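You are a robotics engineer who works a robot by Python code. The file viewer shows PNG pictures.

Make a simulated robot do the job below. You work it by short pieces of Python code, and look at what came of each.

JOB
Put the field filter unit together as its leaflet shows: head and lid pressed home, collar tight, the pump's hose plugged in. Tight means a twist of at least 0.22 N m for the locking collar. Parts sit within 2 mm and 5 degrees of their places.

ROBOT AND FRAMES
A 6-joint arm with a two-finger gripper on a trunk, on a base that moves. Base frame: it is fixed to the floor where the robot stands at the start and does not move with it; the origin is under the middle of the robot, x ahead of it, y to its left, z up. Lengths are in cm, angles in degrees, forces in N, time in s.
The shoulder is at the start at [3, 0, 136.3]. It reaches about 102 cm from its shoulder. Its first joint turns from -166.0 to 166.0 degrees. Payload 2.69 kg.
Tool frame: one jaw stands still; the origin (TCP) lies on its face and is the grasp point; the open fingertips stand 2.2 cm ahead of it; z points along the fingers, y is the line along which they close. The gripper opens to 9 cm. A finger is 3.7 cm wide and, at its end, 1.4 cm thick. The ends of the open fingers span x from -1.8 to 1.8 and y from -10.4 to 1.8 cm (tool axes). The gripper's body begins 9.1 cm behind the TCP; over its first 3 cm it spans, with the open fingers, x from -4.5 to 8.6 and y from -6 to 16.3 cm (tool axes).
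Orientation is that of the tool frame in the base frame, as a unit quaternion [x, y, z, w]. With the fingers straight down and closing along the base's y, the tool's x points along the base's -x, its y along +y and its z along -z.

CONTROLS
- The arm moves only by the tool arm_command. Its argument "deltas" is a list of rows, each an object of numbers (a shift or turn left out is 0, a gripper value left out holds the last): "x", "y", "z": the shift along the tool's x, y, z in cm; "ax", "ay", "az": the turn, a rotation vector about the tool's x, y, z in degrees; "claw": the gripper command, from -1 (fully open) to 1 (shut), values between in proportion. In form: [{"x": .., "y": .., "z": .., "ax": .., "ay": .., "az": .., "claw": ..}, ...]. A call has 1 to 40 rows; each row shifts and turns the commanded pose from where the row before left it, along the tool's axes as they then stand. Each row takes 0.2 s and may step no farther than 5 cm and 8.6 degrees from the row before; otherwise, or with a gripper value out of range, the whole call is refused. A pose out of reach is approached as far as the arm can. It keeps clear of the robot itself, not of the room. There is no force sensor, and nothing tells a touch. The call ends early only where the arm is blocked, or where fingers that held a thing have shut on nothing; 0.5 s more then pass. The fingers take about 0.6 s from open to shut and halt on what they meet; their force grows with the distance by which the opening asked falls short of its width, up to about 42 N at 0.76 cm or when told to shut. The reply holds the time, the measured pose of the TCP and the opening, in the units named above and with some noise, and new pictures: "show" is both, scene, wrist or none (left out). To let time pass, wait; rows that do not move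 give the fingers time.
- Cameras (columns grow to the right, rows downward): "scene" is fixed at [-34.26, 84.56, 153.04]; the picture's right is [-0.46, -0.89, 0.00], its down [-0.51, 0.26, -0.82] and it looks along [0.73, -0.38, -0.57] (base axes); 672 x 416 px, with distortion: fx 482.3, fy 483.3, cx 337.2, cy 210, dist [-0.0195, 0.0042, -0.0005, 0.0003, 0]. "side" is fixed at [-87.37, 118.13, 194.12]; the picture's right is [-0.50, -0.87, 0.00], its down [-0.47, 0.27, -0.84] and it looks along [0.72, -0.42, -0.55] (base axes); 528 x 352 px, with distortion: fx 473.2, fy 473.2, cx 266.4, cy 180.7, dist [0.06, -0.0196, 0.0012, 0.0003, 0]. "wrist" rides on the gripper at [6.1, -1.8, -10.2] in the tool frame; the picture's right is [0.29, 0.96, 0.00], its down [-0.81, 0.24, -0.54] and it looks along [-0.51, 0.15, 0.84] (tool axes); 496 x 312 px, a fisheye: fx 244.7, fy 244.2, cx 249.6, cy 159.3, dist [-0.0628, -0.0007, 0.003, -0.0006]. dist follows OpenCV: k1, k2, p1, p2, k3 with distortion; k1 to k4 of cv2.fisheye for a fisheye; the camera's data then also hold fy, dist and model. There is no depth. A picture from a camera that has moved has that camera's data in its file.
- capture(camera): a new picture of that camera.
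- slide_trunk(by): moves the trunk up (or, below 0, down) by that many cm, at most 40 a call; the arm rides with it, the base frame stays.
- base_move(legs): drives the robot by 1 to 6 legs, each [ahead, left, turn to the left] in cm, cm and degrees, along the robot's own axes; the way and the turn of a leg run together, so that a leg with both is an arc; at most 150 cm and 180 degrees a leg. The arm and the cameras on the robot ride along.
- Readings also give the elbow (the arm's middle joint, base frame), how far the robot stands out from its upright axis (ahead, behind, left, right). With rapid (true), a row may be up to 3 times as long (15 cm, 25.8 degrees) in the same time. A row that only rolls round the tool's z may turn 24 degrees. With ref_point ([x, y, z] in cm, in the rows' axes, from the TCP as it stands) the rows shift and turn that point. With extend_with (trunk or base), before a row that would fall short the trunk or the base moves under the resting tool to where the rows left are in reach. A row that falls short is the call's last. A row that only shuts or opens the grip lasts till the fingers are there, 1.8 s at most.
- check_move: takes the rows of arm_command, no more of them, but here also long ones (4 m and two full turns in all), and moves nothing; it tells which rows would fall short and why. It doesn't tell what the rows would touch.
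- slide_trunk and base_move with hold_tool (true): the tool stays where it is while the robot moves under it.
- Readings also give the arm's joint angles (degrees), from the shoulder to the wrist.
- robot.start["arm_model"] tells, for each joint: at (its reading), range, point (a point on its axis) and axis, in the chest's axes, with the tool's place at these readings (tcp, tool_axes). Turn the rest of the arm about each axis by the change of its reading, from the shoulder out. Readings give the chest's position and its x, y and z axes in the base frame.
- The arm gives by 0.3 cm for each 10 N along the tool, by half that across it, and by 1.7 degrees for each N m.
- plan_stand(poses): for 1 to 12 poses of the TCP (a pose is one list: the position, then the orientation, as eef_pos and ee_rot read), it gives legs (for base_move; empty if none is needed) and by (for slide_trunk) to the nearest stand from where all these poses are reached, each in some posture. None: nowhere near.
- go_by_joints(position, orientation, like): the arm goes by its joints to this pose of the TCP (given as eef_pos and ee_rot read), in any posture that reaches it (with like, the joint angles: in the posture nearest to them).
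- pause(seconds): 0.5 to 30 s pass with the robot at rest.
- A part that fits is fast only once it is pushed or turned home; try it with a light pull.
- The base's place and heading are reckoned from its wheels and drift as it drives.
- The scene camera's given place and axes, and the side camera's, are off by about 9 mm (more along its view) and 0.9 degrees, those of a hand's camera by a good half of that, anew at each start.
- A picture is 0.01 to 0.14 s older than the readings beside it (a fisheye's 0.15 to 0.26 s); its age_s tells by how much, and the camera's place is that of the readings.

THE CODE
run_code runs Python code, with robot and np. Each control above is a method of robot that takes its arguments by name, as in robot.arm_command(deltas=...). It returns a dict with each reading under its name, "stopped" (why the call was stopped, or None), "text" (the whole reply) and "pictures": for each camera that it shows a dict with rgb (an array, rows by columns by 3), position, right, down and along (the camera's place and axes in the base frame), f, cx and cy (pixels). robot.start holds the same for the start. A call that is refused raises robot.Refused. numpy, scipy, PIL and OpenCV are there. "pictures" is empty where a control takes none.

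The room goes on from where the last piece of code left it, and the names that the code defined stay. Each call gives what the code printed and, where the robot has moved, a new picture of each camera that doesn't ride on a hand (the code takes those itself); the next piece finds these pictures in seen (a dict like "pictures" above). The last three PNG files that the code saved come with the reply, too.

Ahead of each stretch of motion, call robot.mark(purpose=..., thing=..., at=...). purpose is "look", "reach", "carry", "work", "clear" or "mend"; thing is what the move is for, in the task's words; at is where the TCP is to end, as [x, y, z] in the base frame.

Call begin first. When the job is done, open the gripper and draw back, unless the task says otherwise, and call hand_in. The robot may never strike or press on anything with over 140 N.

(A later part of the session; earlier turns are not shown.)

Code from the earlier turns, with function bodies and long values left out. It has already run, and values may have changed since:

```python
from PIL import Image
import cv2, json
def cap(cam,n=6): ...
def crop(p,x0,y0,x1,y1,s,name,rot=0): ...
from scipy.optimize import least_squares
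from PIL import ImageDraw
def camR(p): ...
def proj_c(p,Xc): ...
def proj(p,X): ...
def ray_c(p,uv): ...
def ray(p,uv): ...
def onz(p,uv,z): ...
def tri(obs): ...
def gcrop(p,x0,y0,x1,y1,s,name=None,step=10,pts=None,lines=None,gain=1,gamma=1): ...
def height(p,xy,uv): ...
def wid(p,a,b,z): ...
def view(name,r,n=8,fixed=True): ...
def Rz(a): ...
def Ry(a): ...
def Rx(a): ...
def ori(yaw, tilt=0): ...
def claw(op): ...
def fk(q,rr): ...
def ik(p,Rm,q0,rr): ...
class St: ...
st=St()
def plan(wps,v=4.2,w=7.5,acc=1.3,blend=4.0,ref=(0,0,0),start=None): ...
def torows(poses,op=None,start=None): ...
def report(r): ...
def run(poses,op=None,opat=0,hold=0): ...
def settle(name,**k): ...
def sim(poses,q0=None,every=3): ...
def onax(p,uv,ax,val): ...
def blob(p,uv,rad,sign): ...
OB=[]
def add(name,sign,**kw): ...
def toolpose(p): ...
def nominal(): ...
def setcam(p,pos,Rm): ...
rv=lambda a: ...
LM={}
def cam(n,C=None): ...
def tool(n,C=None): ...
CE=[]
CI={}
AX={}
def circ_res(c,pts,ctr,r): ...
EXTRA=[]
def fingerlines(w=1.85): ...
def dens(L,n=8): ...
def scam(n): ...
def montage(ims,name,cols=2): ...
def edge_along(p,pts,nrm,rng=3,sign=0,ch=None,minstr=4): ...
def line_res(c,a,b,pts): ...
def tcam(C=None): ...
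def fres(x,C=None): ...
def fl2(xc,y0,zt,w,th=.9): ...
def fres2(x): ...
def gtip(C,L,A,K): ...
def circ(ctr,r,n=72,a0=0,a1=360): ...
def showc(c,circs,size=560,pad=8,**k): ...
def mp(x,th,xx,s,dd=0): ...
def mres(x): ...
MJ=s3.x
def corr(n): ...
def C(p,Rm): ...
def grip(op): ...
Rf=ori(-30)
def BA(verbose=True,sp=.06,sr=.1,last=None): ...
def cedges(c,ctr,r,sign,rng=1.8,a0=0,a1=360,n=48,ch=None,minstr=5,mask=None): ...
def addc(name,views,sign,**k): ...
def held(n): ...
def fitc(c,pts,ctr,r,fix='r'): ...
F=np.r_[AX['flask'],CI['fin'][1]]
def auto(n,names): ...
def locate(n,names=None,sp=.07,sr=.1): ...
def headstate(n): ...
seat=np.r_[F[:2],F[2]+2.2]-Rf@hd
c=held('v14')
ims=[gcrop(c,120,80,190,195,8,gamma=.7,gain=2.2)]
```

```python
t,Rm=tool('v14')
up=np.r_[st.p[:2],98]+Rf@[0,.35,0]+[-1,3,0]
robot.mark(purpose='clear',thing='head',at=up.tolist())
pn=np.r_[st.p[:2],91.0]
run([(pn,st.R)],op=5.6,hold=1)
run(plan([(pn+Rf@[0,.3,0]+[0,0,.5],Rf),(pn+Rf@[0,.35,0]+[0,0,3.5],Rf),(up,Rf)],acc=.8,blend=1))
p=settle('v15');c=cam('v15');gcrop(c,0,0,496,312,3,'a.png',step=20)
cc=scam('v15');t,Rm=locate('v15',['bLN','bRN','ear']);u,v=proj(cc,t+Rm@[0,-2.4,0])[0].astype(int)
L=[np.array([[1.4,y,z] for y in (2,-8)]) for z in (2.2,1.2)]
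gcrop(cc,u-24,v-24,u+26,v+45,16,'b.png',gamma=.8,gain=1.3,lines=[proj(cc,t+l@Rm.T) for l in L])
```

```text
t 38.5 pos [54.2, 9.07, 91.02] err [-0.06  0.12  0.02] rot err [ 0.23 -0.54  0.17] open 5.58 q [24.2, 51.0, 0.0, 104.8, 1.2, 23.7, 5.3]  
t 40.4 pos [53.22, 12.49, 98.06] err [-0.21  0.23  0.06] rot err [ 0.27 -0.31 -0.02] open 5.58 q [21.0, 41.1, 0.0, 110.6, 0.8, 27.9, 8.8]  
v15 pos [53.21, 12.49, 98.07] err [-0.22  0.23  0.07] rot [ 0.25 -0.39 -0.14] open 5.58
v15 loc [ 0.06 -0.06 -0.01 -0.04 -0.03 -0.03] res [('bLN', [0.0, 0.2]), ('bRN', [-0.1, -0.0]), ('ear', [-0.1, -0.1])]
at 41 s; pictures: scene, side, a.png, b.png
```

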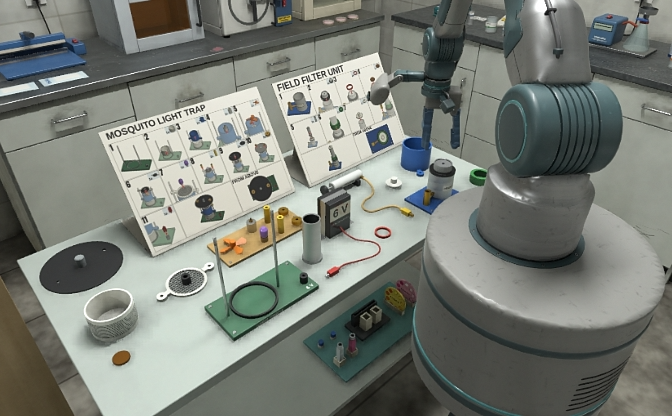

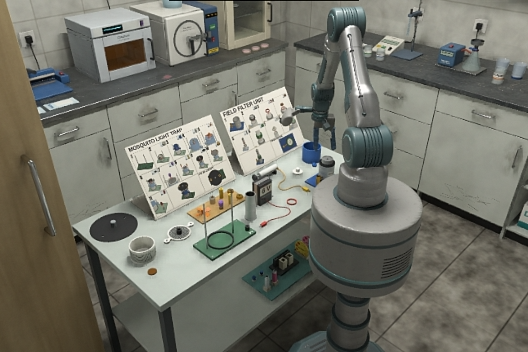

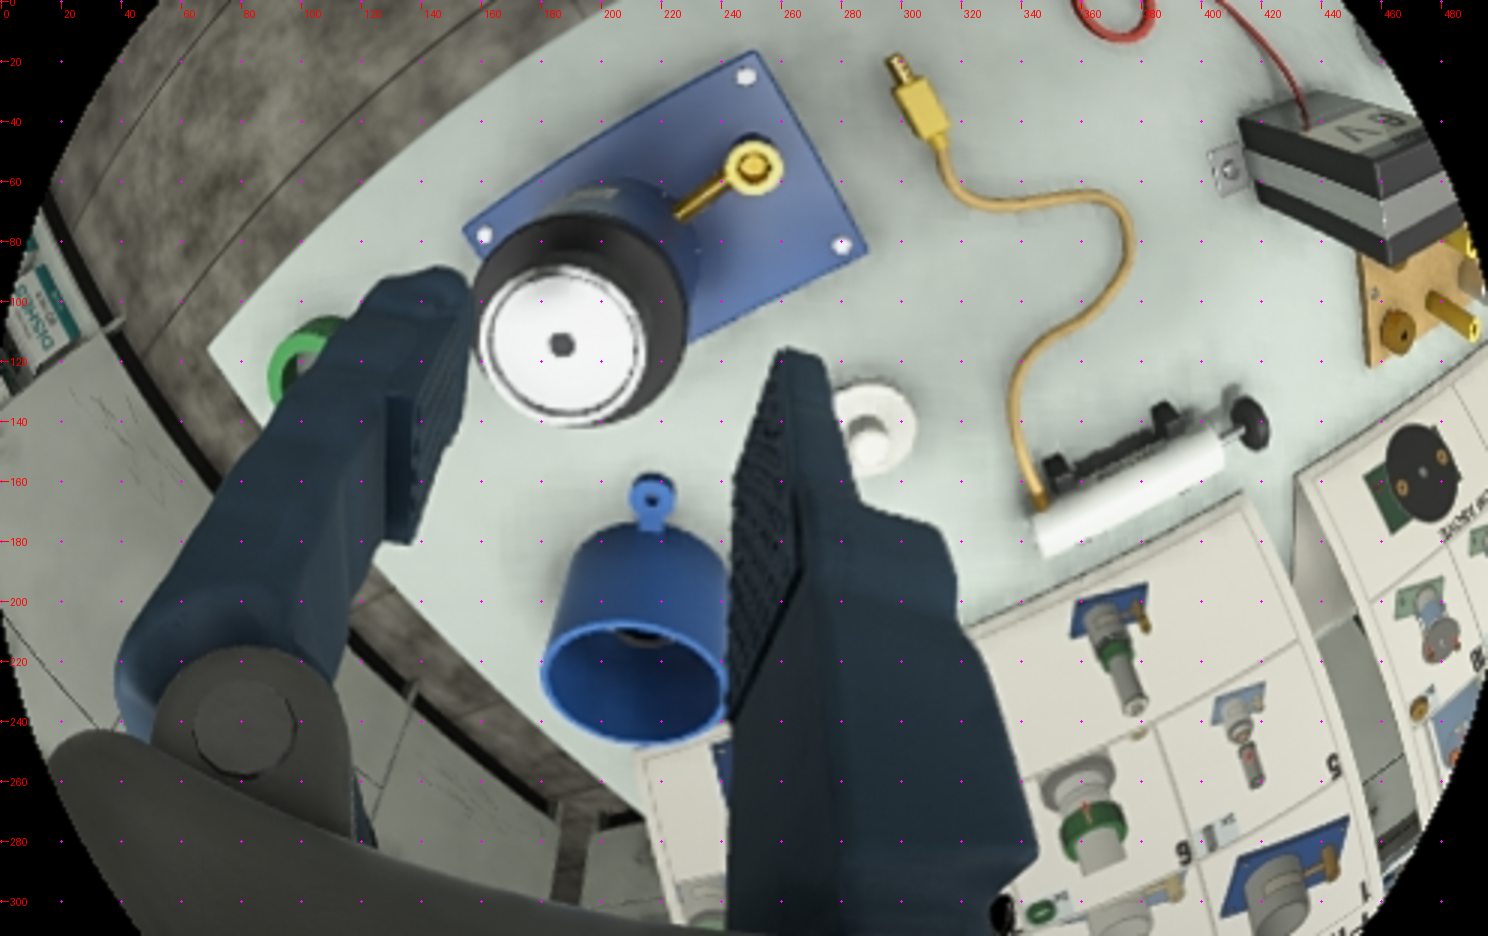

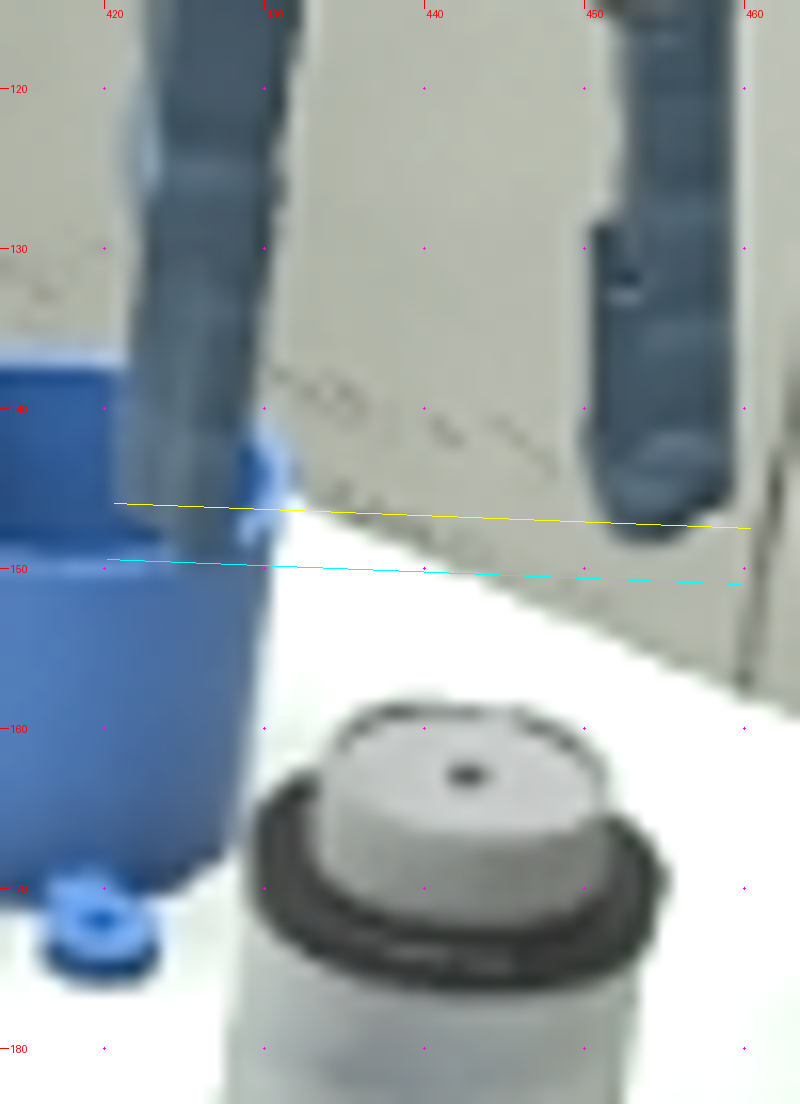

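```python
def mres(x):
    py,pz,d,cx,t9,t7,xa,xb,s0,s1,t47,t56=x;c=tcam();res=[proj(c,np.array([cx,py,pz]))[0]-(81,242)]
    for th,o in ((t9,[(91.5,128.5),(94.5,177)]),(t7,[(119,128.5),(119.5,177.5)]),(t47,[(149,134.7),(146.5,183)]),(t56,[(137,131.7),(136.7,180.7)])):
        res.append((proj(c,np.array([mp(x,th,xa,s0),mp(x,th,xb,s0)]))-o).ravel())
    for th,uv in ((t9,(93.5,101)),(t7,(127.5,102)),(t47,(166,108))): res.append(line_res(c,mp(x,th,xa,s0),mp(x,th,xa,s1),np.array([uv])))
    for th,uv in ((t7,(126.5,146)),(t47,(160.5,152))): res.append((proj(c,mp(x,th,xb,s1))[0]-uv))
    for n,th,o in (('v2',t9,[(461.5,90.5),(455.3,87.8)]),('v3',t7,[(394.5,107.5),(386,104.5)]),('v4',t7,[(265,160.6),(253.7,157.6)]),('v5',t7,[(176,261),(165,256)]),('v8',t47,[(187,312),(177.5,307)]),('v15',t56,[(451,132.7),(450.5,128.5)])):
        t,Rm=tool(n);res.append((proj(cam('S'),t+np.array([mp(x,th,xa,s0),mp(x,th,xb,s0)])@Rm.T)-o).ravel())
    return np.concatenate(res)
s3=least_squares(mres,np.r_[MJ[:10],2,8]);MJ=s3.x;print(MJ,np.round(s3.fun,1),np.sqrt(np.diag(np.linalg.inv(s3.jac.T@s3.jac)))*.5)
pf=np.polyfit([4.7,5.58,7.01,9.03],np.sin(np.radians(MJ[[10,11,5,4]])),1);TH=lambda op:np.degrees(np.arcsin(np.polyval(pf,op)));print(pf,[TH(o) for o in (0,1.5,3,4,4.7,5.58,7,9)])
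# rectified side views of planes x=const in the tool frame
def plane_img(c,n,x,y0=-8.5,y1=2.5,z0=-1.5,z1=3.5,s=70,gain=1.5):
    Y,Z=np.meshgrid(np.arange(y0,y1,1/s),np.arange(z0,z1,1/s));t,Rm=tool(n)
    uv=proj(c,t+np.c_[np.full(Y.size,x),Y.ravel(),Z.ravel()]@Rm.T).astype(np.float32)
    im=cv2.remap(c['f32'],uv[:,0].reshape(Y.shape),uv[:,1].reshape(Y.shape),cv2.INTER_CUBIC)
    im=Image.fromarray((255*np.clip(im/255,0,1)**.7).astype(np.uint8));d=ImageDraw.Draw(im)
    for y in np.arange(np.ceil(y0),y1):
        d.text(((y-y0)*s,0),'%d'%y,fill=(255,0,0))
        for z in np.arange(z0,z1,.5): d.ellipse([(y-y0)*s-1,(z-z0)*s-1,(y-y0)*s+1,(z-z0)*s+1],fill=(255,0,0))
    for z in np.arange(z0,z1,.5):d.text((0,(z-z0)*s-5),'%.1f'%z,fill=(255,0,0))
    d.text((300,20),'%s x=%.2f'%(n,x),fill=(255,0,0));return im
ims=[]
for x in (1.2,1.5,1.8):ims+=[plane_img(cam('v15'),'v15',x),plane_img(scam('v15'),'v15',x)]
ims+=[plane_img(cam('v15'),'v15',-1.5),plane_img(scam('v4'),'v4',-1.5)]
montage(ims,'a.png')
```

```text
[-4.6806 -8.2818  0.3939  1.4089 31.5935 18.2294  1.4191 -1.1683  5.5702
  8.3484  3.9435  9.4586] [ 0.1 -0.  -0.7 -0.6  0.2 -0.4 -0.1  0.5 -0.   0.2  0.5 -0.1 -0.   0.3
  0.6  0.2 -0.7 -0.1 -0.2 -0.8 -0.3 -0.9 -0.2 -0.5 -0.2 -0.6  0.4 -0.7
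 -0.2 -0.3 -0.1 -0.3 -0.6  0.1  0.1  0.2 -0.6  0.2  0.2 -0.2  0.4  1.1
 -0.2 -0.1 -0.2  0.7  0.3 -0.3 -0.1] [0.0802 0.0804 0.0654 0.1495 0.4188 0.3299 0.0416 0.0615 0.1061 0.1217
 0.3717 0.4416]
[ 0.1049 -0.4226] [np.float64(-24.998870499683722), np.float64(-15.384359883766876), np.float64(-6.199200237434186), np.float64(-0.17841018290319338), np.float64(4.031006287175341), np.float64(9.356874976515517), np.float64(18.14971561780588), np.float64(31.415757357662002)]
at 41 s; pictures: a.png
```

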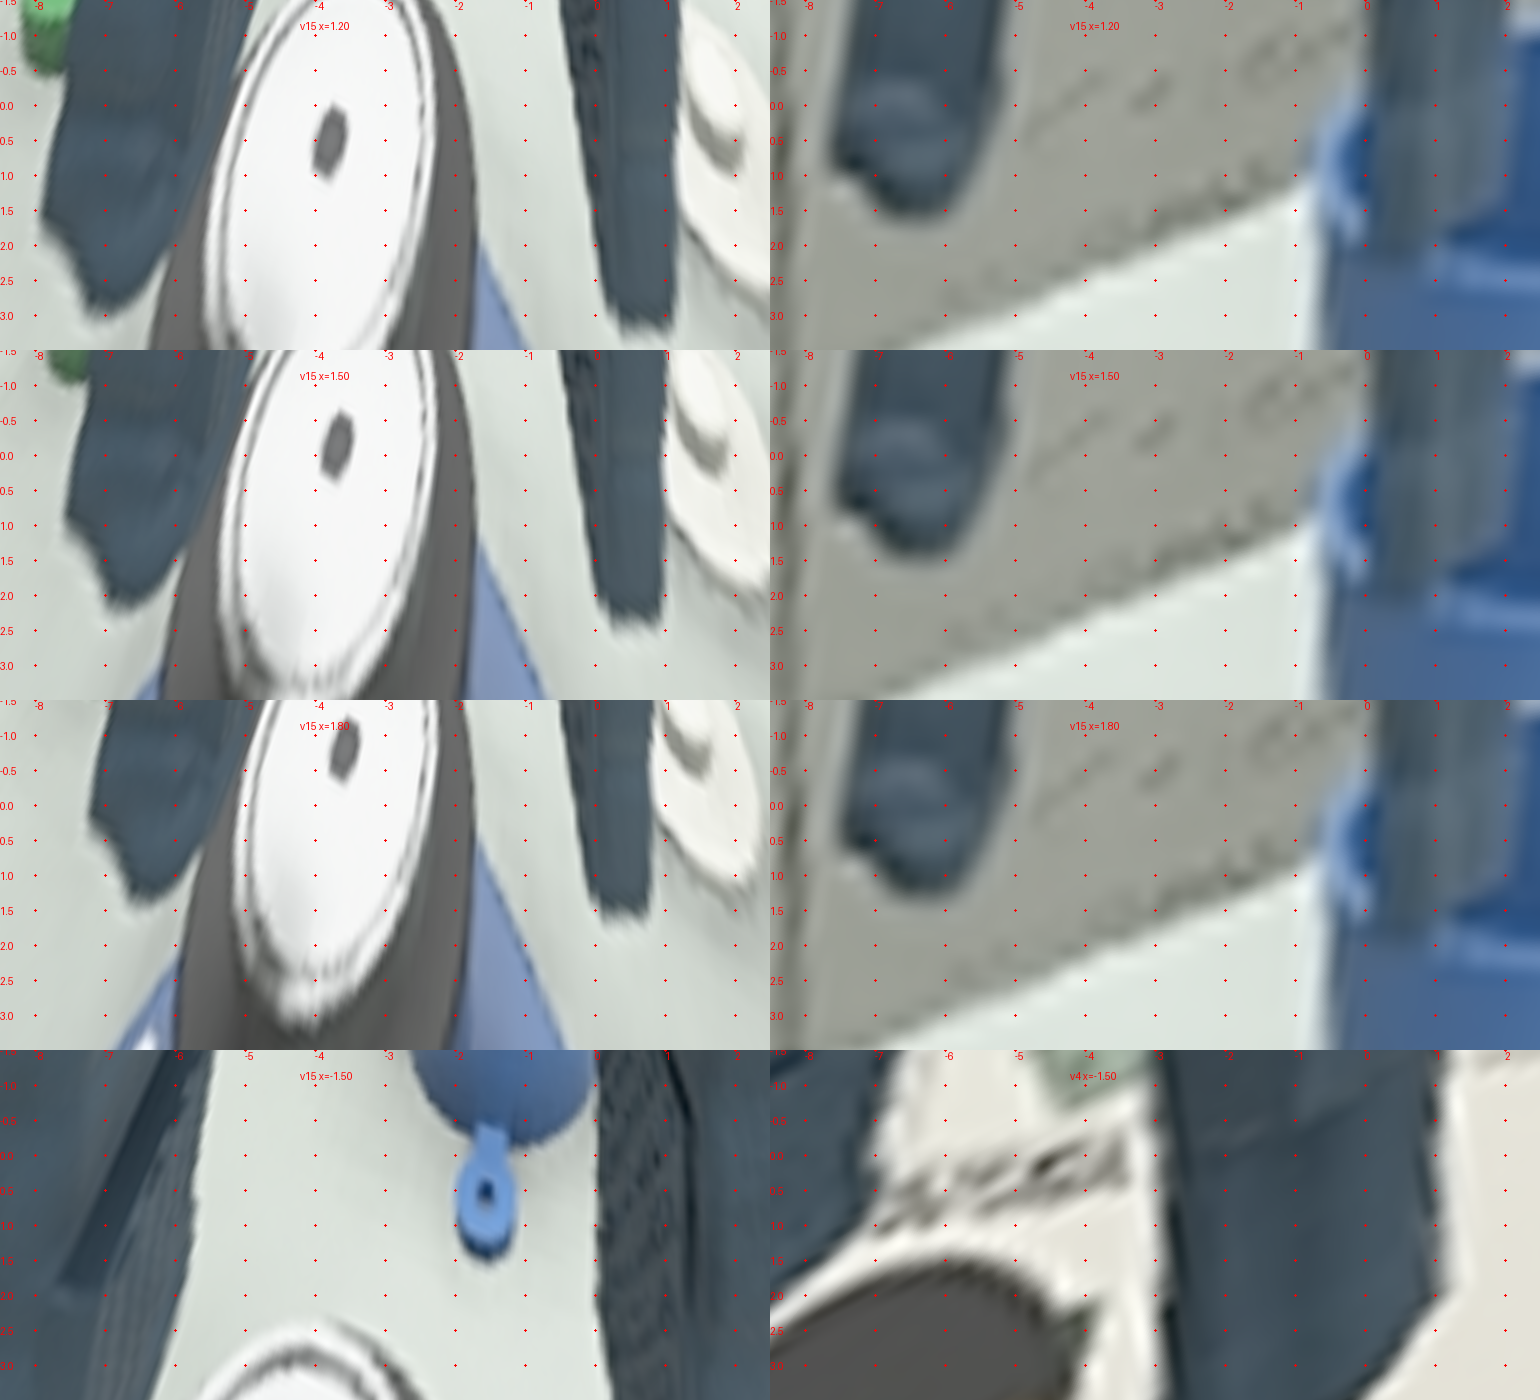

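```python
def fing_img(c,n,th,x,s=110,gain=2.2):
    Dd,Ss=np.meshgrid(np.arange(-2.5,1.2,1/s),np.arange(6.5,11,1/s));t,Rm=tool(n)
    a=np.radians(th);u=np.array([0,-np.sin(a),np.cos(a)]);nn=np.array([0,np.cos(a),np.sin(a)])
    X=np.array([x,MJ[0],MJ[1]])+(MJ[2]+Dd.ravel())[:,None]*nn+Ss.ravel()[:,None]*u
    uv=proj(c,t+X@Rm.T).astype(np.float32)
    im=cv2.remap(c['f32'],uv[:,0].reshape(Dd.shape),uv[:,1].reshape(Dd.shape),cv2.INTER_CUBIC)
    im=Image.fromarray((255*np.clip(im*gain/255,0,1)**.8).astype(np.uint8));d=ImageDraw.Draw(im)
    for y in np.arange(-2.5,1.2,.5):
        d.text(((y+2.5)*s,0),'%.1f'%y,fill=(255,0,0))
        for z in np.arange(6.5,11,.5): d.ellipse([(y+2.5)*s-1,(z-6.5)*s-1,(y+2.5)*s+1,(z-6.5)*s+1],fill=(255,0,0))
    for z in np.arange(7,11,.5):d.text((0,(z-6.5)*s-5),'%.1f'%z,fill=(255,0,0))
    d.text((300,20),'%s x=%.2f'%(n,x),fill=(255,0,0));return im
ims=[fing_img(cam(n),n,th,1.8) for n,th in (('v2',MJ[4]),('v5',MJ[5]),('v15',MJ[11]),('v8',MJ[10]))]
ims+=[fing_img(cam(n),n,th,-1.55) for n,th in (('v2',MJ[4]),('v7',MJ[5]),('v15',MJ[11]),('v8',MJ[10]))]
ims+=[fing_img(scam(n),n,th,x,gain=1.3) for n,th,x in (('v15',MJ[11],1.8),('v7',MJ[5],1.8),('v7',MJ[5],-1.55),('v15',MJ[11],-1.55))]
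montage(ims,'a.png',4)
```

```text
at 41 s; pictures: a.png
```

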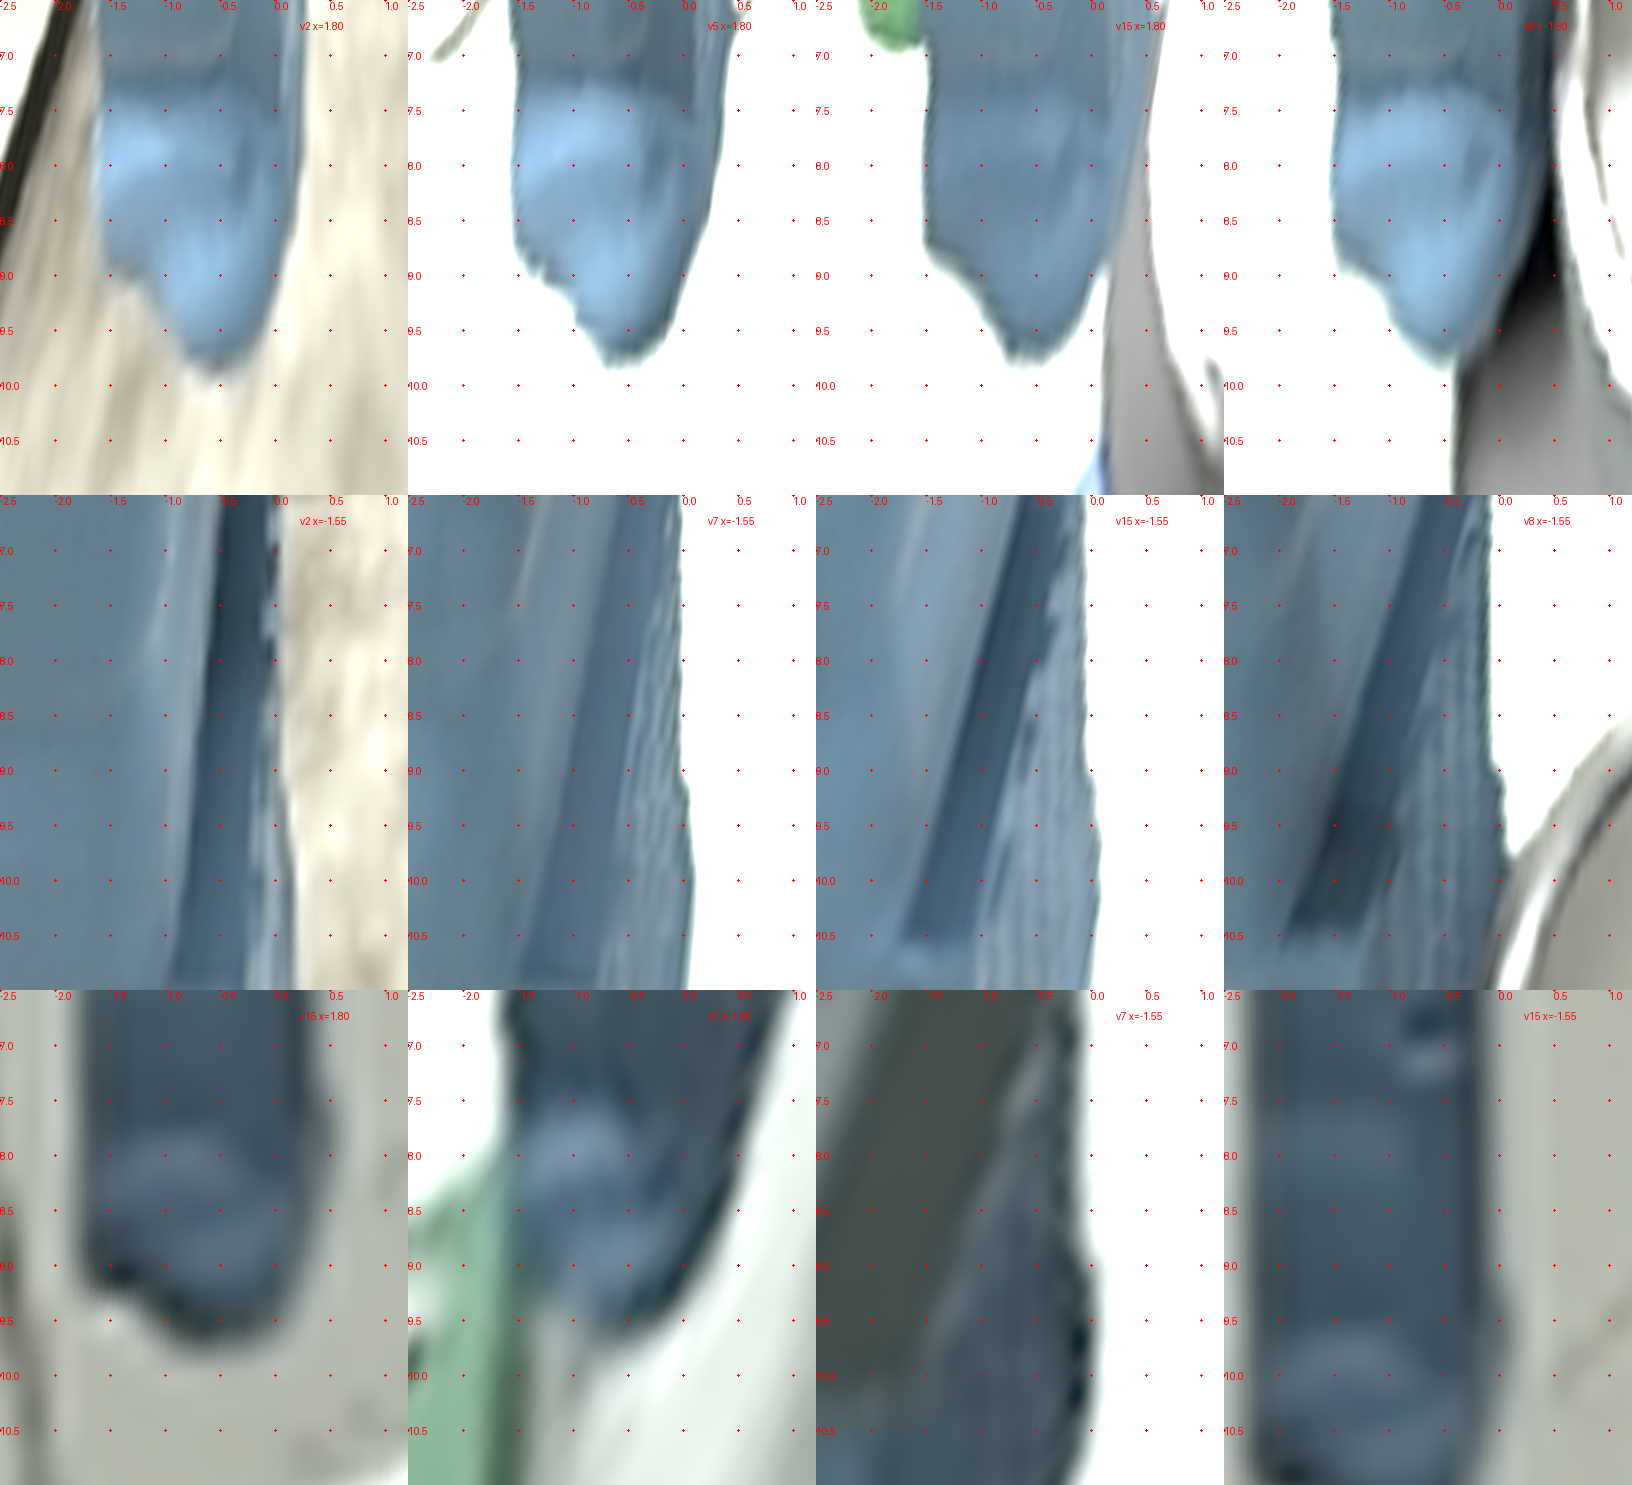

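```python
def face_img(c,n,th,dd,s=85,gain=1.3):
    Xx,Ss=np.meshgrid(np.arange(-2.5,2.5,1/s),np.arange(6.5,11.5,1/s));t,Rm=tool(n)
    if th is None: X=np.c_[Xx.ravel(),np.full(Xx.size,dd),Ss.ravel()+MJ[1]]
    else:
        a=np.radians(th);u=np.array([0,-np.sin(a),np.cos(a)]);nn=np.array([0,np.cos(a),np.sin(a)])
        X=np.array([0,MJ[0],MJ[1]])+(MJ[2]+dd)*nn+Ss.ravel()[:,None]*u;X[:,0]=Xx.ravel()
    uv=proj(c,t+X@Rm.T).astype(np.float32)
    im=cv2.remap(c['f32'],uv[:,0].reshape(Xx.shape),uv[:,1].reshape(Xx.shape),cv2.INTER_CUBIC)
    im=Image.fromarray((255*np.clip(im*gain/255,0,1)**.8).astype(np.uint8));d=ImageDraw.Draw(im)
    for y in np.arange(-2.5,2.5,.5):
        d.text(((y+2.5)*s,0),'%.1f'%y,fill=(255,0,0))
        for z in np.arange(6.5,11.5,.5): d.ellipse([(y+2.5)*s-1,(z-6.5)*s-1,(y+2.5)*s+1,(z-6.5)*s+1],fill=(255,0,0))
    for z in np.arange(7,11.5,.5):d.text((0,(z-6.5)*s-5),'%.1f'%z,fill=(255,0,0))
    d.text((300,20),'%s d=%.2f'%(n,dd),fill=(255,0,0));return im
VS=(('v2',MJ[4]),('v3',MJ[5]),('v4',MJ[5]),('v7',MJ[5]))
ims=[face_img(scam(n),n,th,dd) for dd in (0,-.5) for n,th in VS]+[face_img(cam(n),n,th,0,gain=2.5) for n,th in (('v7',MJ[5]),('v15',MJ[11]),('v8',MJ[10]),('v5',None))]
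montage(ims,'a.png',4)
for n,th in VS:
    t,Rm=tool(n);v=Rm.T@(t-cam('S')['position']);v/=np.linalg.norm(v);a=np.radians(th);print(n,v[0],v@[0,np.cos(a),np.sin(a)],v@[0,-np.sin(a),np.cos(a)])
```

```text
v2 -0.7115232678057692 -0.30754859032223714 0.6317820066777816
v3 -0.6221010499011511 -0.49216741802811154 0.6089018938576457
v4 -0.5905163065715207 -0.4104500121359023 0.6948534228243878
v7 -0.5628884418533519 -0.14775844759811999 0.8132183244315757
at 41 s; pictures: a.png
```

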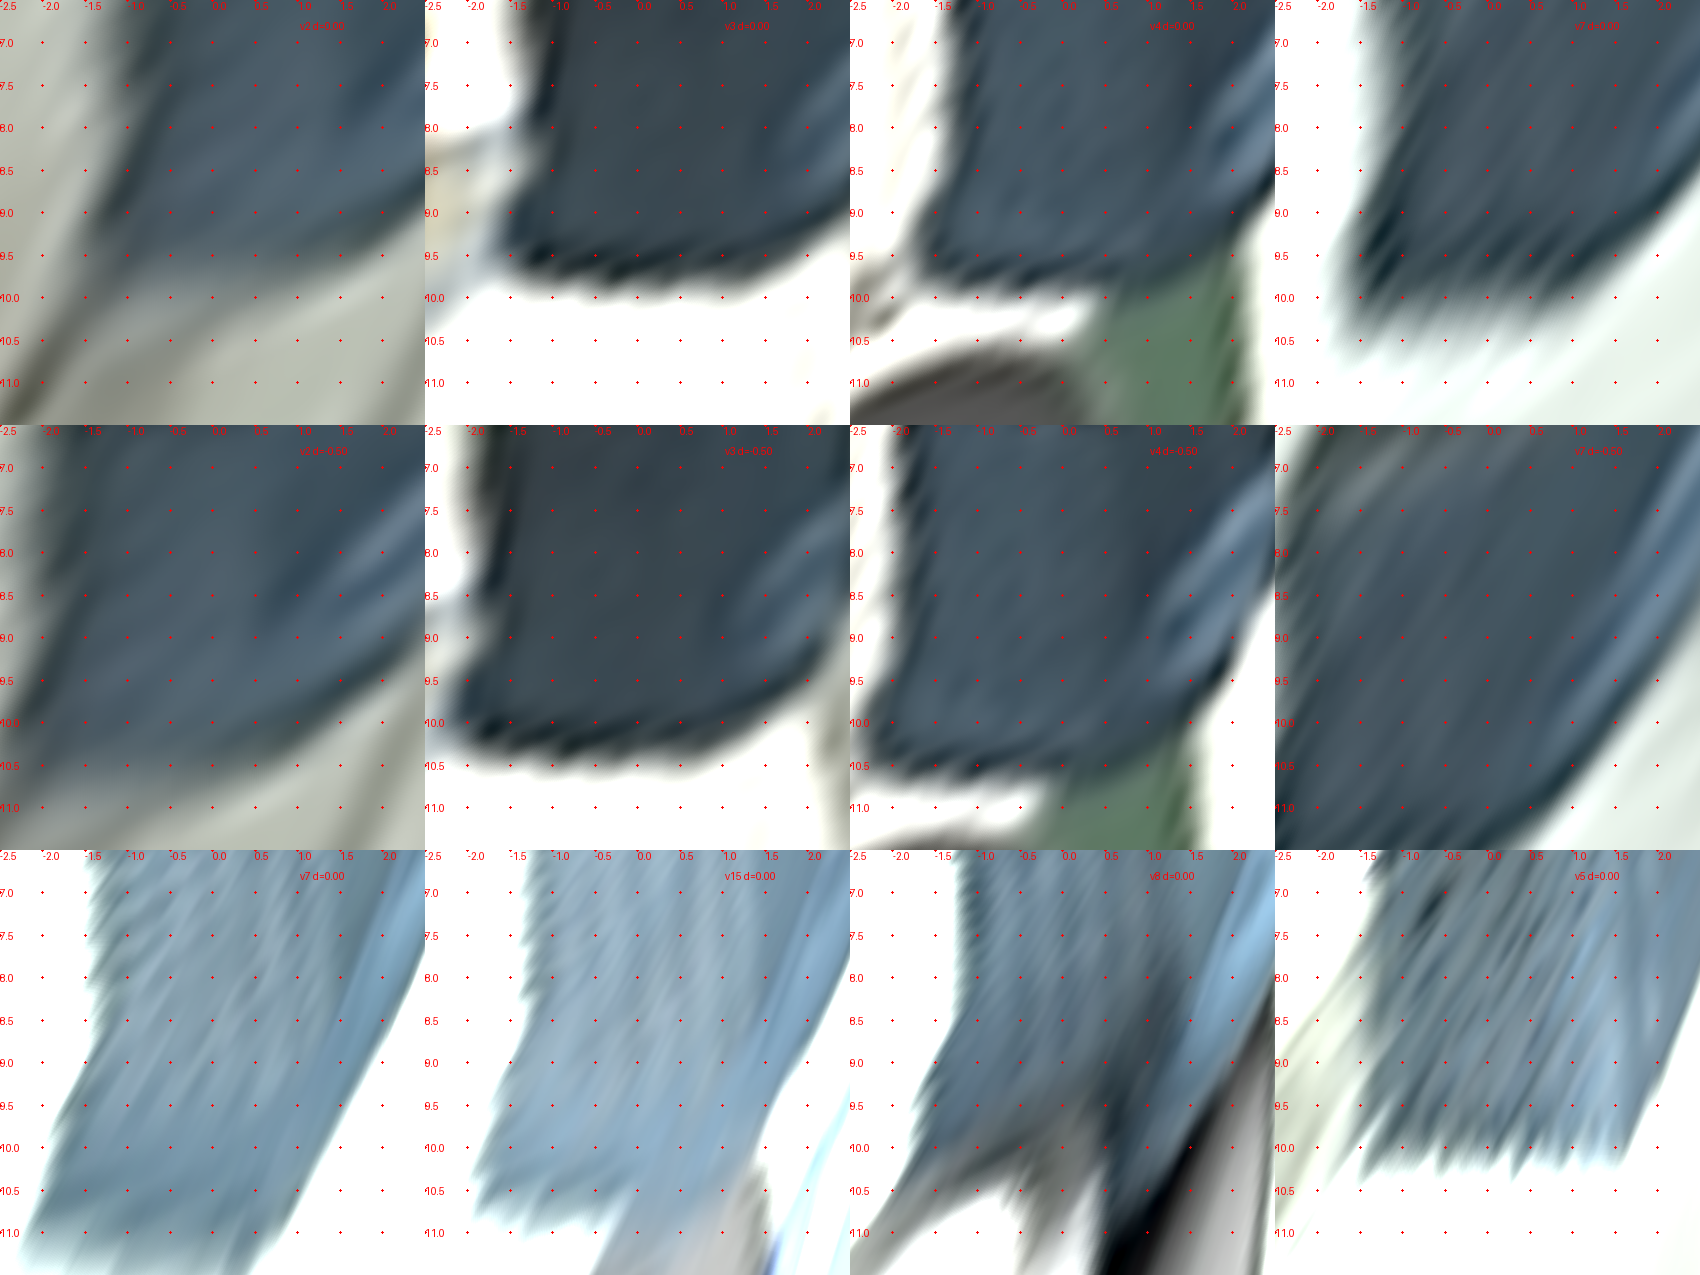

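```python
TIP=np.array([0.1,0,2.2])
def tippose(ptip,yaw,al):
    Rm=ori(yaw)@Rx(-al);return np.array(ptip,float)-Rm@TIP,Rm
yr=-20;Gr=ori(yr);rg=np.r_[AX['ring'],79.8]
a=tippose(rg+Gr@[0,2.6,0]+[0,0,9],yr,8.6);b=tippose(rg+Gr@[0,2.55,0]+[0,0,2.2],yr,8.6)
st.dp=np.array([.15,-.05,-.05]);st.dR=np.eye(3)
pl=plan([C(*a),C(*b)],blend=4);sim(pl,every=2)
robot.mark(purpose='reach',thing='red sealing ring',at=tippose(rg+Gr@[0,2.2,0],yr,8.6)[0].tolist())
run(pl,op=5.0)
p=settle('v16');c=cam('v16');gcrop(c,0,0,496,312,3,'a.png',step=20,pts=proj(c,np.array(list(LM.values()))))
showc(c,[(rg,2.05),(rg+[0,0,.4],2.05),(rg+[0,0,.4],1.65),(rg,1.65)],size=1000,pad=20).save('b.png')
```

```text
0 [53.2 12.9 97.8] [ 21.  42. 110.   1.  28.   9.] 0.0
2 [51.4 17.7 96. ] [ 17.  42. 116.   6.  22.   5.] 0.0
4 [48.6 25.1 93.4] [ 10.  43. 123.  23.  14.  -9.] 0.0
6 [46.3 31.2 89.8] [  4.  47. 127.  66.   9. -48.] 0.0
8 [46.1 31.9 84.9] [  3.  54. 125. 101.   8. -83.] 0.0
9 [46.1 31.9 84.1] [  3.  55. 124. 105.   9. -88.] 0.0
t 43.9 pos [45.96, 31.88, 84.16] err [-0.09 -0.02  0.03] rot err [-0.23 -0.09  0.23] open 4.94 q [2.9, 54.9, 0.0, 125.2, 109.9, 8.6, -92.6]  
v16 pos [45.95, 31.88, 84.16] err [-0.1  -0.02  0.03] rot [-0.13  0.01  0.11] open 4.94
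at 44 s; pictures: scene, side, a.png, b.png
```

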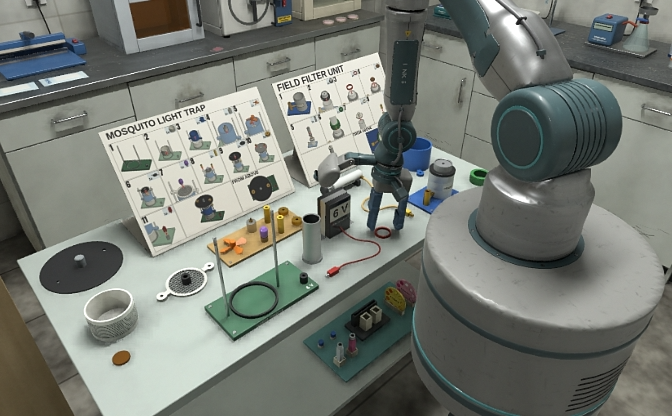

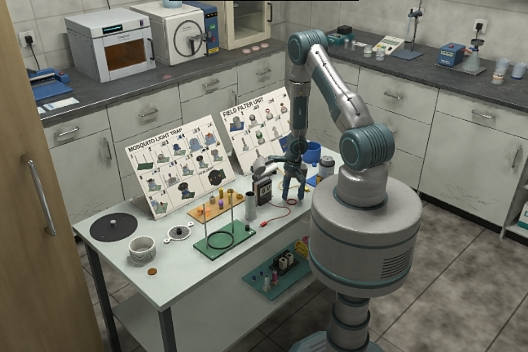

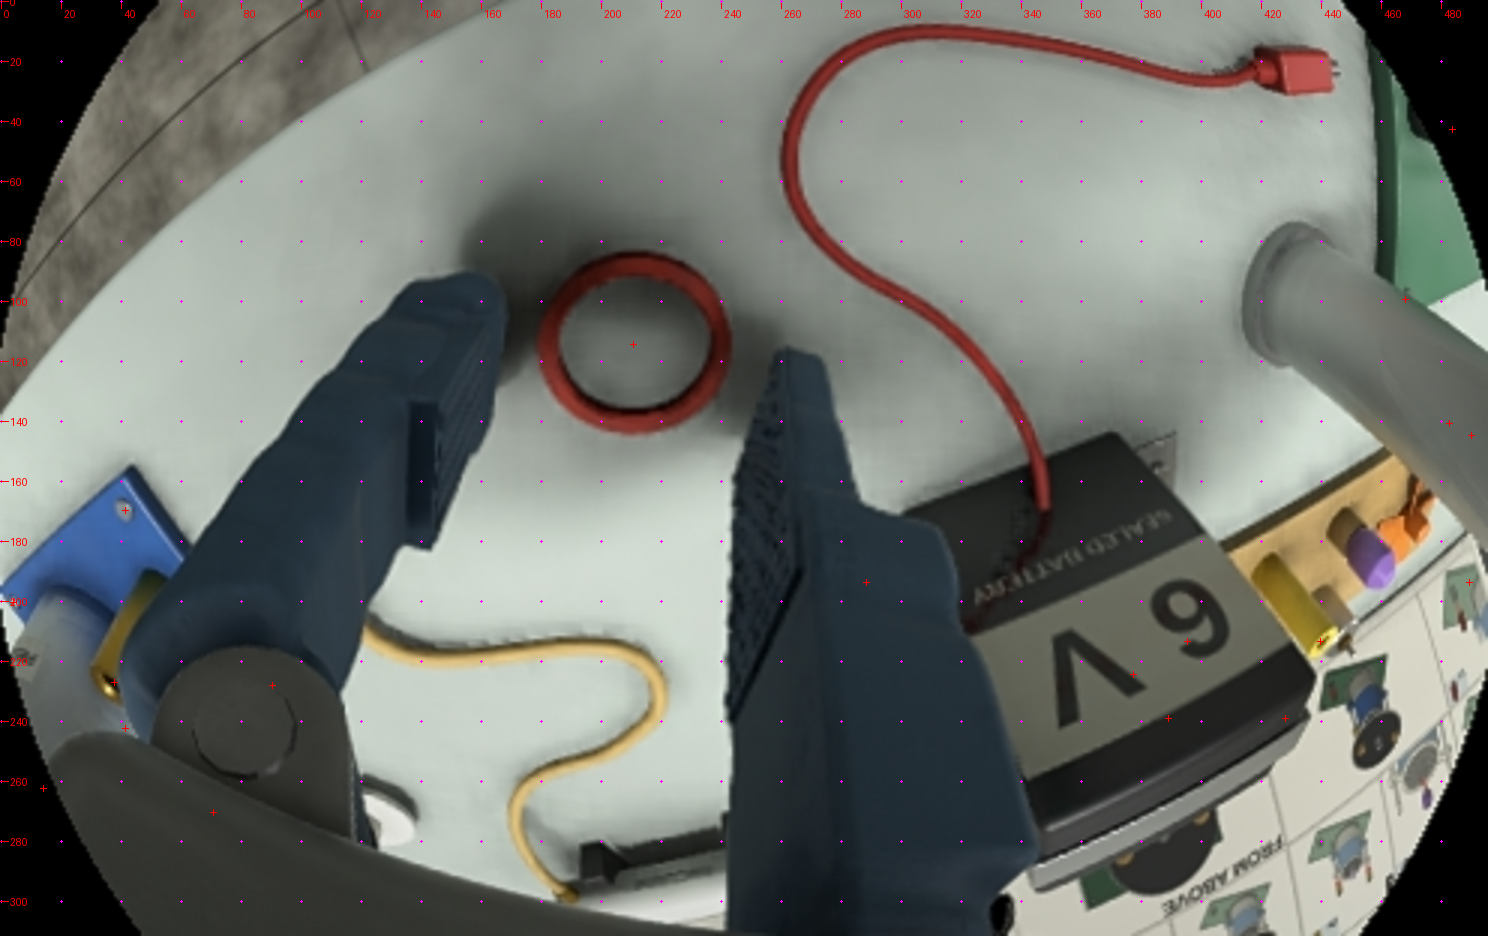

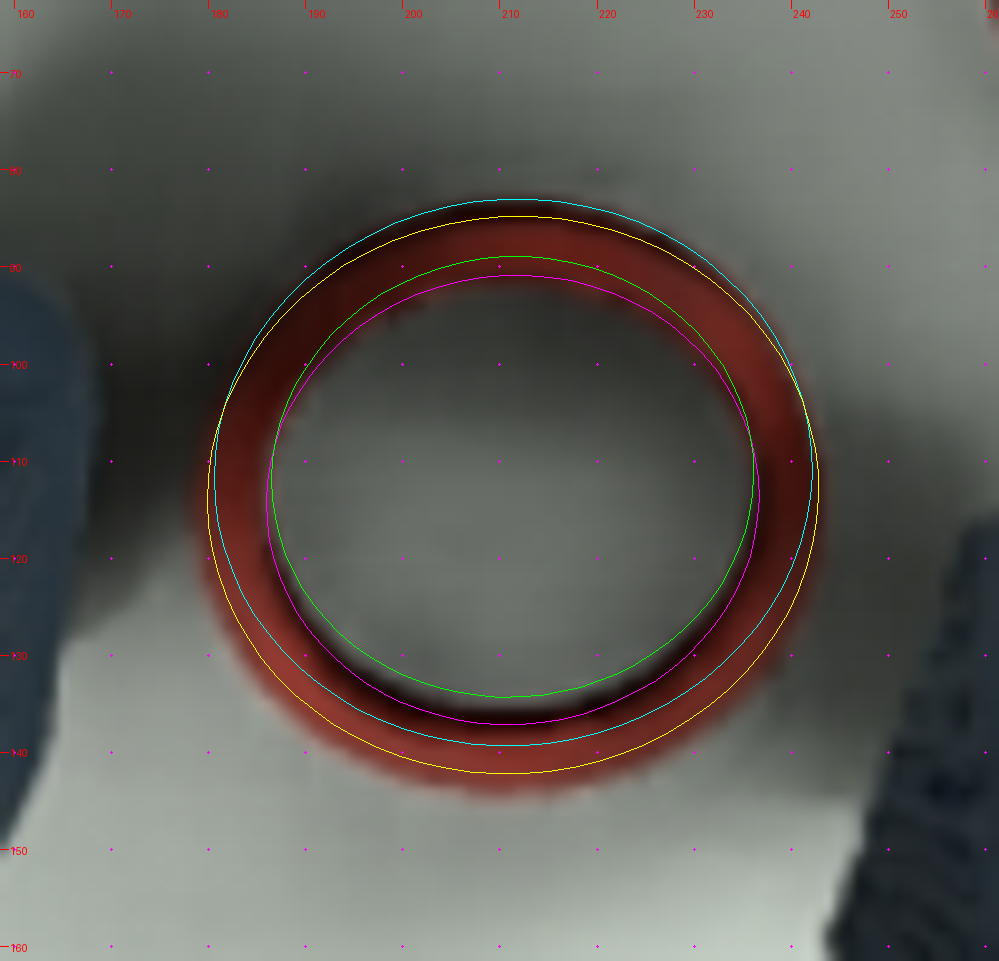

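```python
LUM=(.3,.59,.11)
EQ=[]
def geq(C_,L,A,K): return np.array([(K[a][2]-K[b][2])/.004 for a,b in EQ if a in K and b in K]+[(K[a][1]-K[b][1])/.004 for a,b in EQZ if a in K and b in K]+[0.])
EQZ=[];EXTRA[:]=[gtip,geq]
def addcyl(top,bot,views,sign,outer=True,**k):
    for v in views:
        c=cam(v);a,z,r_=CI[top];d=c['position'][:2]-AX[a];D=np.linalg.norm(d);az=np.degrees(np.arctan2(d[1],d[0]));hw=np.degrees(np.arccos(min(1,r_/D)))
        near=(az-hw+4,az+hw-4);far=(az+hw+4,az+360-hw-4)
        for nm,(a0,a1) in (((bot,near),(top,far)) if outer else ((top,near),(bot,far))):
            if a1-a0>15 and nm: addc(nm,[v],sign,a0=a0,a1=a1,n=int((a1-a0)/7),**k)
CE[:]=[o for o in CE if o[0] not in('rout','rin')];OB[:]=[o for o in OB if o[0]!='ring']
CI.update(rot=('ring',80.25,2.08),rob=('ring',79.85,2.08),rit=('ring',80.25,1.65),rib=('ring',79.85,1.65))
EQ+=[('rot','rob'),('rit','rib')];EQZ+=[('rot','rit'),('rob','rib')]
add('bLN',1,v16=(41.2,169.7,0));add('sp1',-1,v16=(441,213.6,0));add('port',1,v16=(36,228,0))
auto('v15',['bLN','bRN','ear','bLF','nut2','sp2']);add('port',1,v15=(251,55.3,0))
for it in range(2):
    addcyl('rot','rob',['S','v2','v3','v9','v16'],1,ch=LUM,rng=2 if it==0 else 1.2);addcyl('rit','rib',['S','v2','v3','v9','v16'],-1,outer=False,ch=LUM,rng=2 if it==0 else 1.2)
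    Ls=BA(False,last=['S','v2','v3','v9','v16'] if it else None)
print(LM['corner'],LM['cornerL'],LM['disc'])
t,Rm=tool('v16');print('tip',t+Rm@TIP);corr('v16')
```

```text
he [ 0.25 -0.15 -0.61  0.39 -0.12  0.08] +- [0.07 0.04 0.11 0.1  0.07 0.05]
fin [52.73  7.09] z 87.89 r 3.094 +- [0.07 0.05] 0.13 0.012
rob [45.02 29.9 ] z 79.94 r 2.072 +- [0.06 0.04] 0.12 0.009
rot [45.02 29.9 ] z 80.34 r 2.071 +- [0.06 0.04] 0.12 0.009
rit [45.02 29.9 ] z 80.34 r 1.632 +- [0.06 0.04] 0.12 0.009
rib [45.02 29.9 ] z 79.94 r 1.631 +- [0.06 0.04] 0.12 0.009
S 22 rms 0.18 [] [ 0.5  -0.55  0.49 -0.46  0.34 -0.58]
    fin 47 mean 0.30 rms 0.38
    rob 25 mean 0.02 rms 0.10
    rot 25 mean 0.11 rms 0.14
    rit 25 mean -0.08 rms 0.27
    rib 25 mean 0.05 rms 0.22
v2 11 rms 0.22 [('ear', [0.0, 0.8])] [-0.04  0.04 -0.   -0.    0.02  0.06]
    fin 47 mean -0.15 rms 0.23
    rob 24 mean 0.03 rms 0.09
    rot 26 mean 0.07 rms 0.23
    rit 24 mean -0.18 rms 0.39
    rib 26 mean -0.01 rms 0.21
v3 17 rms 0.16 [] [-0.08  0.04  0.07 -0.    0.03  0.03]
    fin 49 mean 0.18 rms 0.37
    rot 51 mean 0.21 rms 0.23
    rib 51 mean 0.02 rms 0.14
v9 12 rms 0.14 [] [ 0.04  0.05 -0.06  0.01 -0.02 -0.02]
    rob 21 mean 0.06 rms 0.17
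    rot 29 mean 0.15 rms 0.26
    rit 22 mean 0.06 rms 0.14
    rib 28 mean 0.04 rms 0.13
v16 3 rms 0.42 [] [ 0.01  0.02 -0.12 -0.03  0.04  0.01]
    rob 18 mean -0.13 rms 0.22
    rot 28 mean -0.23 rms 0.36
    rit 14 mean 0.05 rms 0.50
    rib 29 mean -0.01 rms 0.17
he [ 0.25 -0.15 -0.61  0.39 -0.12  0.08] +- [0.07 0.04 0.11 0.1  0.07 0.05]
fin [52.73  7.09] z 87.89 r 3.094 +- [0.07 0.05] 0.13 0.012
rob [45.02 29.9 ] z 79.94 r 2.071 +- [0.06 0.04] 0.12 0.009
rot [45.02 29.9 ] z 80.35 r 2.071 +- [0.06 0.04] 0.12 0.009
rit [45.02 29.9 ] z 80.35 r 1.632 +- [0.06 0.04] 0.12 0.009
rib [45.02 29.9 ] z 79.94 r 1.632 +- [0.06 0.04] 0.12 0.009
[ 49.5955 -17.0241  79.7022] [18.4654 95.5765 79.7902] [34.2606 92.8181 80.0606]
tip [45.9615 32.2012 81.883 ]
cmd-true [0.11 0.03 0.07] [ 0.21 -0.   -0.12]
at 44 s; pictures: none, as the robot has not moved
```

```python
rg=np.r_[AX['ring'],79.88]
run(plan([C(*tippose(rg+Gr@[0,2.2,0],yr,8.6))],v=.8,acc=.4))
def ringloc(n):
    for it in range(2):
        addcyl('rot','rob',[n],1,ch=LUM,rng=3 if it==0 else 1.2,minstr=3);addcyl('rit','rib',[n],-1,outer=False,ch=LUM,rng=3 if it==0 else 1.2,minstr=3)
        t,Rm=locate(n)
    print('tip',np.round(t+Rm@TIP,2),'ring in level frame from tip',np.round(Gr.T@(rg-t-Rm@TIP),2),'cmd-true',np.round(st.p-t,2))
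p=settle('v17');ringloc('v17');c=cam('v17')
gcrop(c,120,70,300,190,7,'a.png',gamma=.6)
showc(scam('v17'),[(rg,.05)],size=900,pad=30,gamma=.8).save('b.png')
```

```text
t 45.7 pos [45.78, 31.68, 82.51] err [-0.08  0.03  0.39] rot err [-0.64  0.08  0.14] open 4.94 q [3.1, 57.3, 0.0, 124.2, 118.5, 8.8, -101.4]  
v17 pos [45.79, 31.68, 82.48] err [-0.07  0.03  0.36] rot [-0.87  0.17  0.2 ] open 4.94
v17 loc [ 0.05 -0.02 -0.1  -0.04  0.02  0.  ] res []
v17 loc [ 0.03 -0.01 -0.06 -0.01  0.02  0.  ] res []
tip [45.8  31.96 80.25] ring in level frame from tip [ 0.03 -2.2   0.37] cmd-true [ 0.08  0.01 -0.31]
at 46 s; pictures: scene, side, a.png, b.png
```

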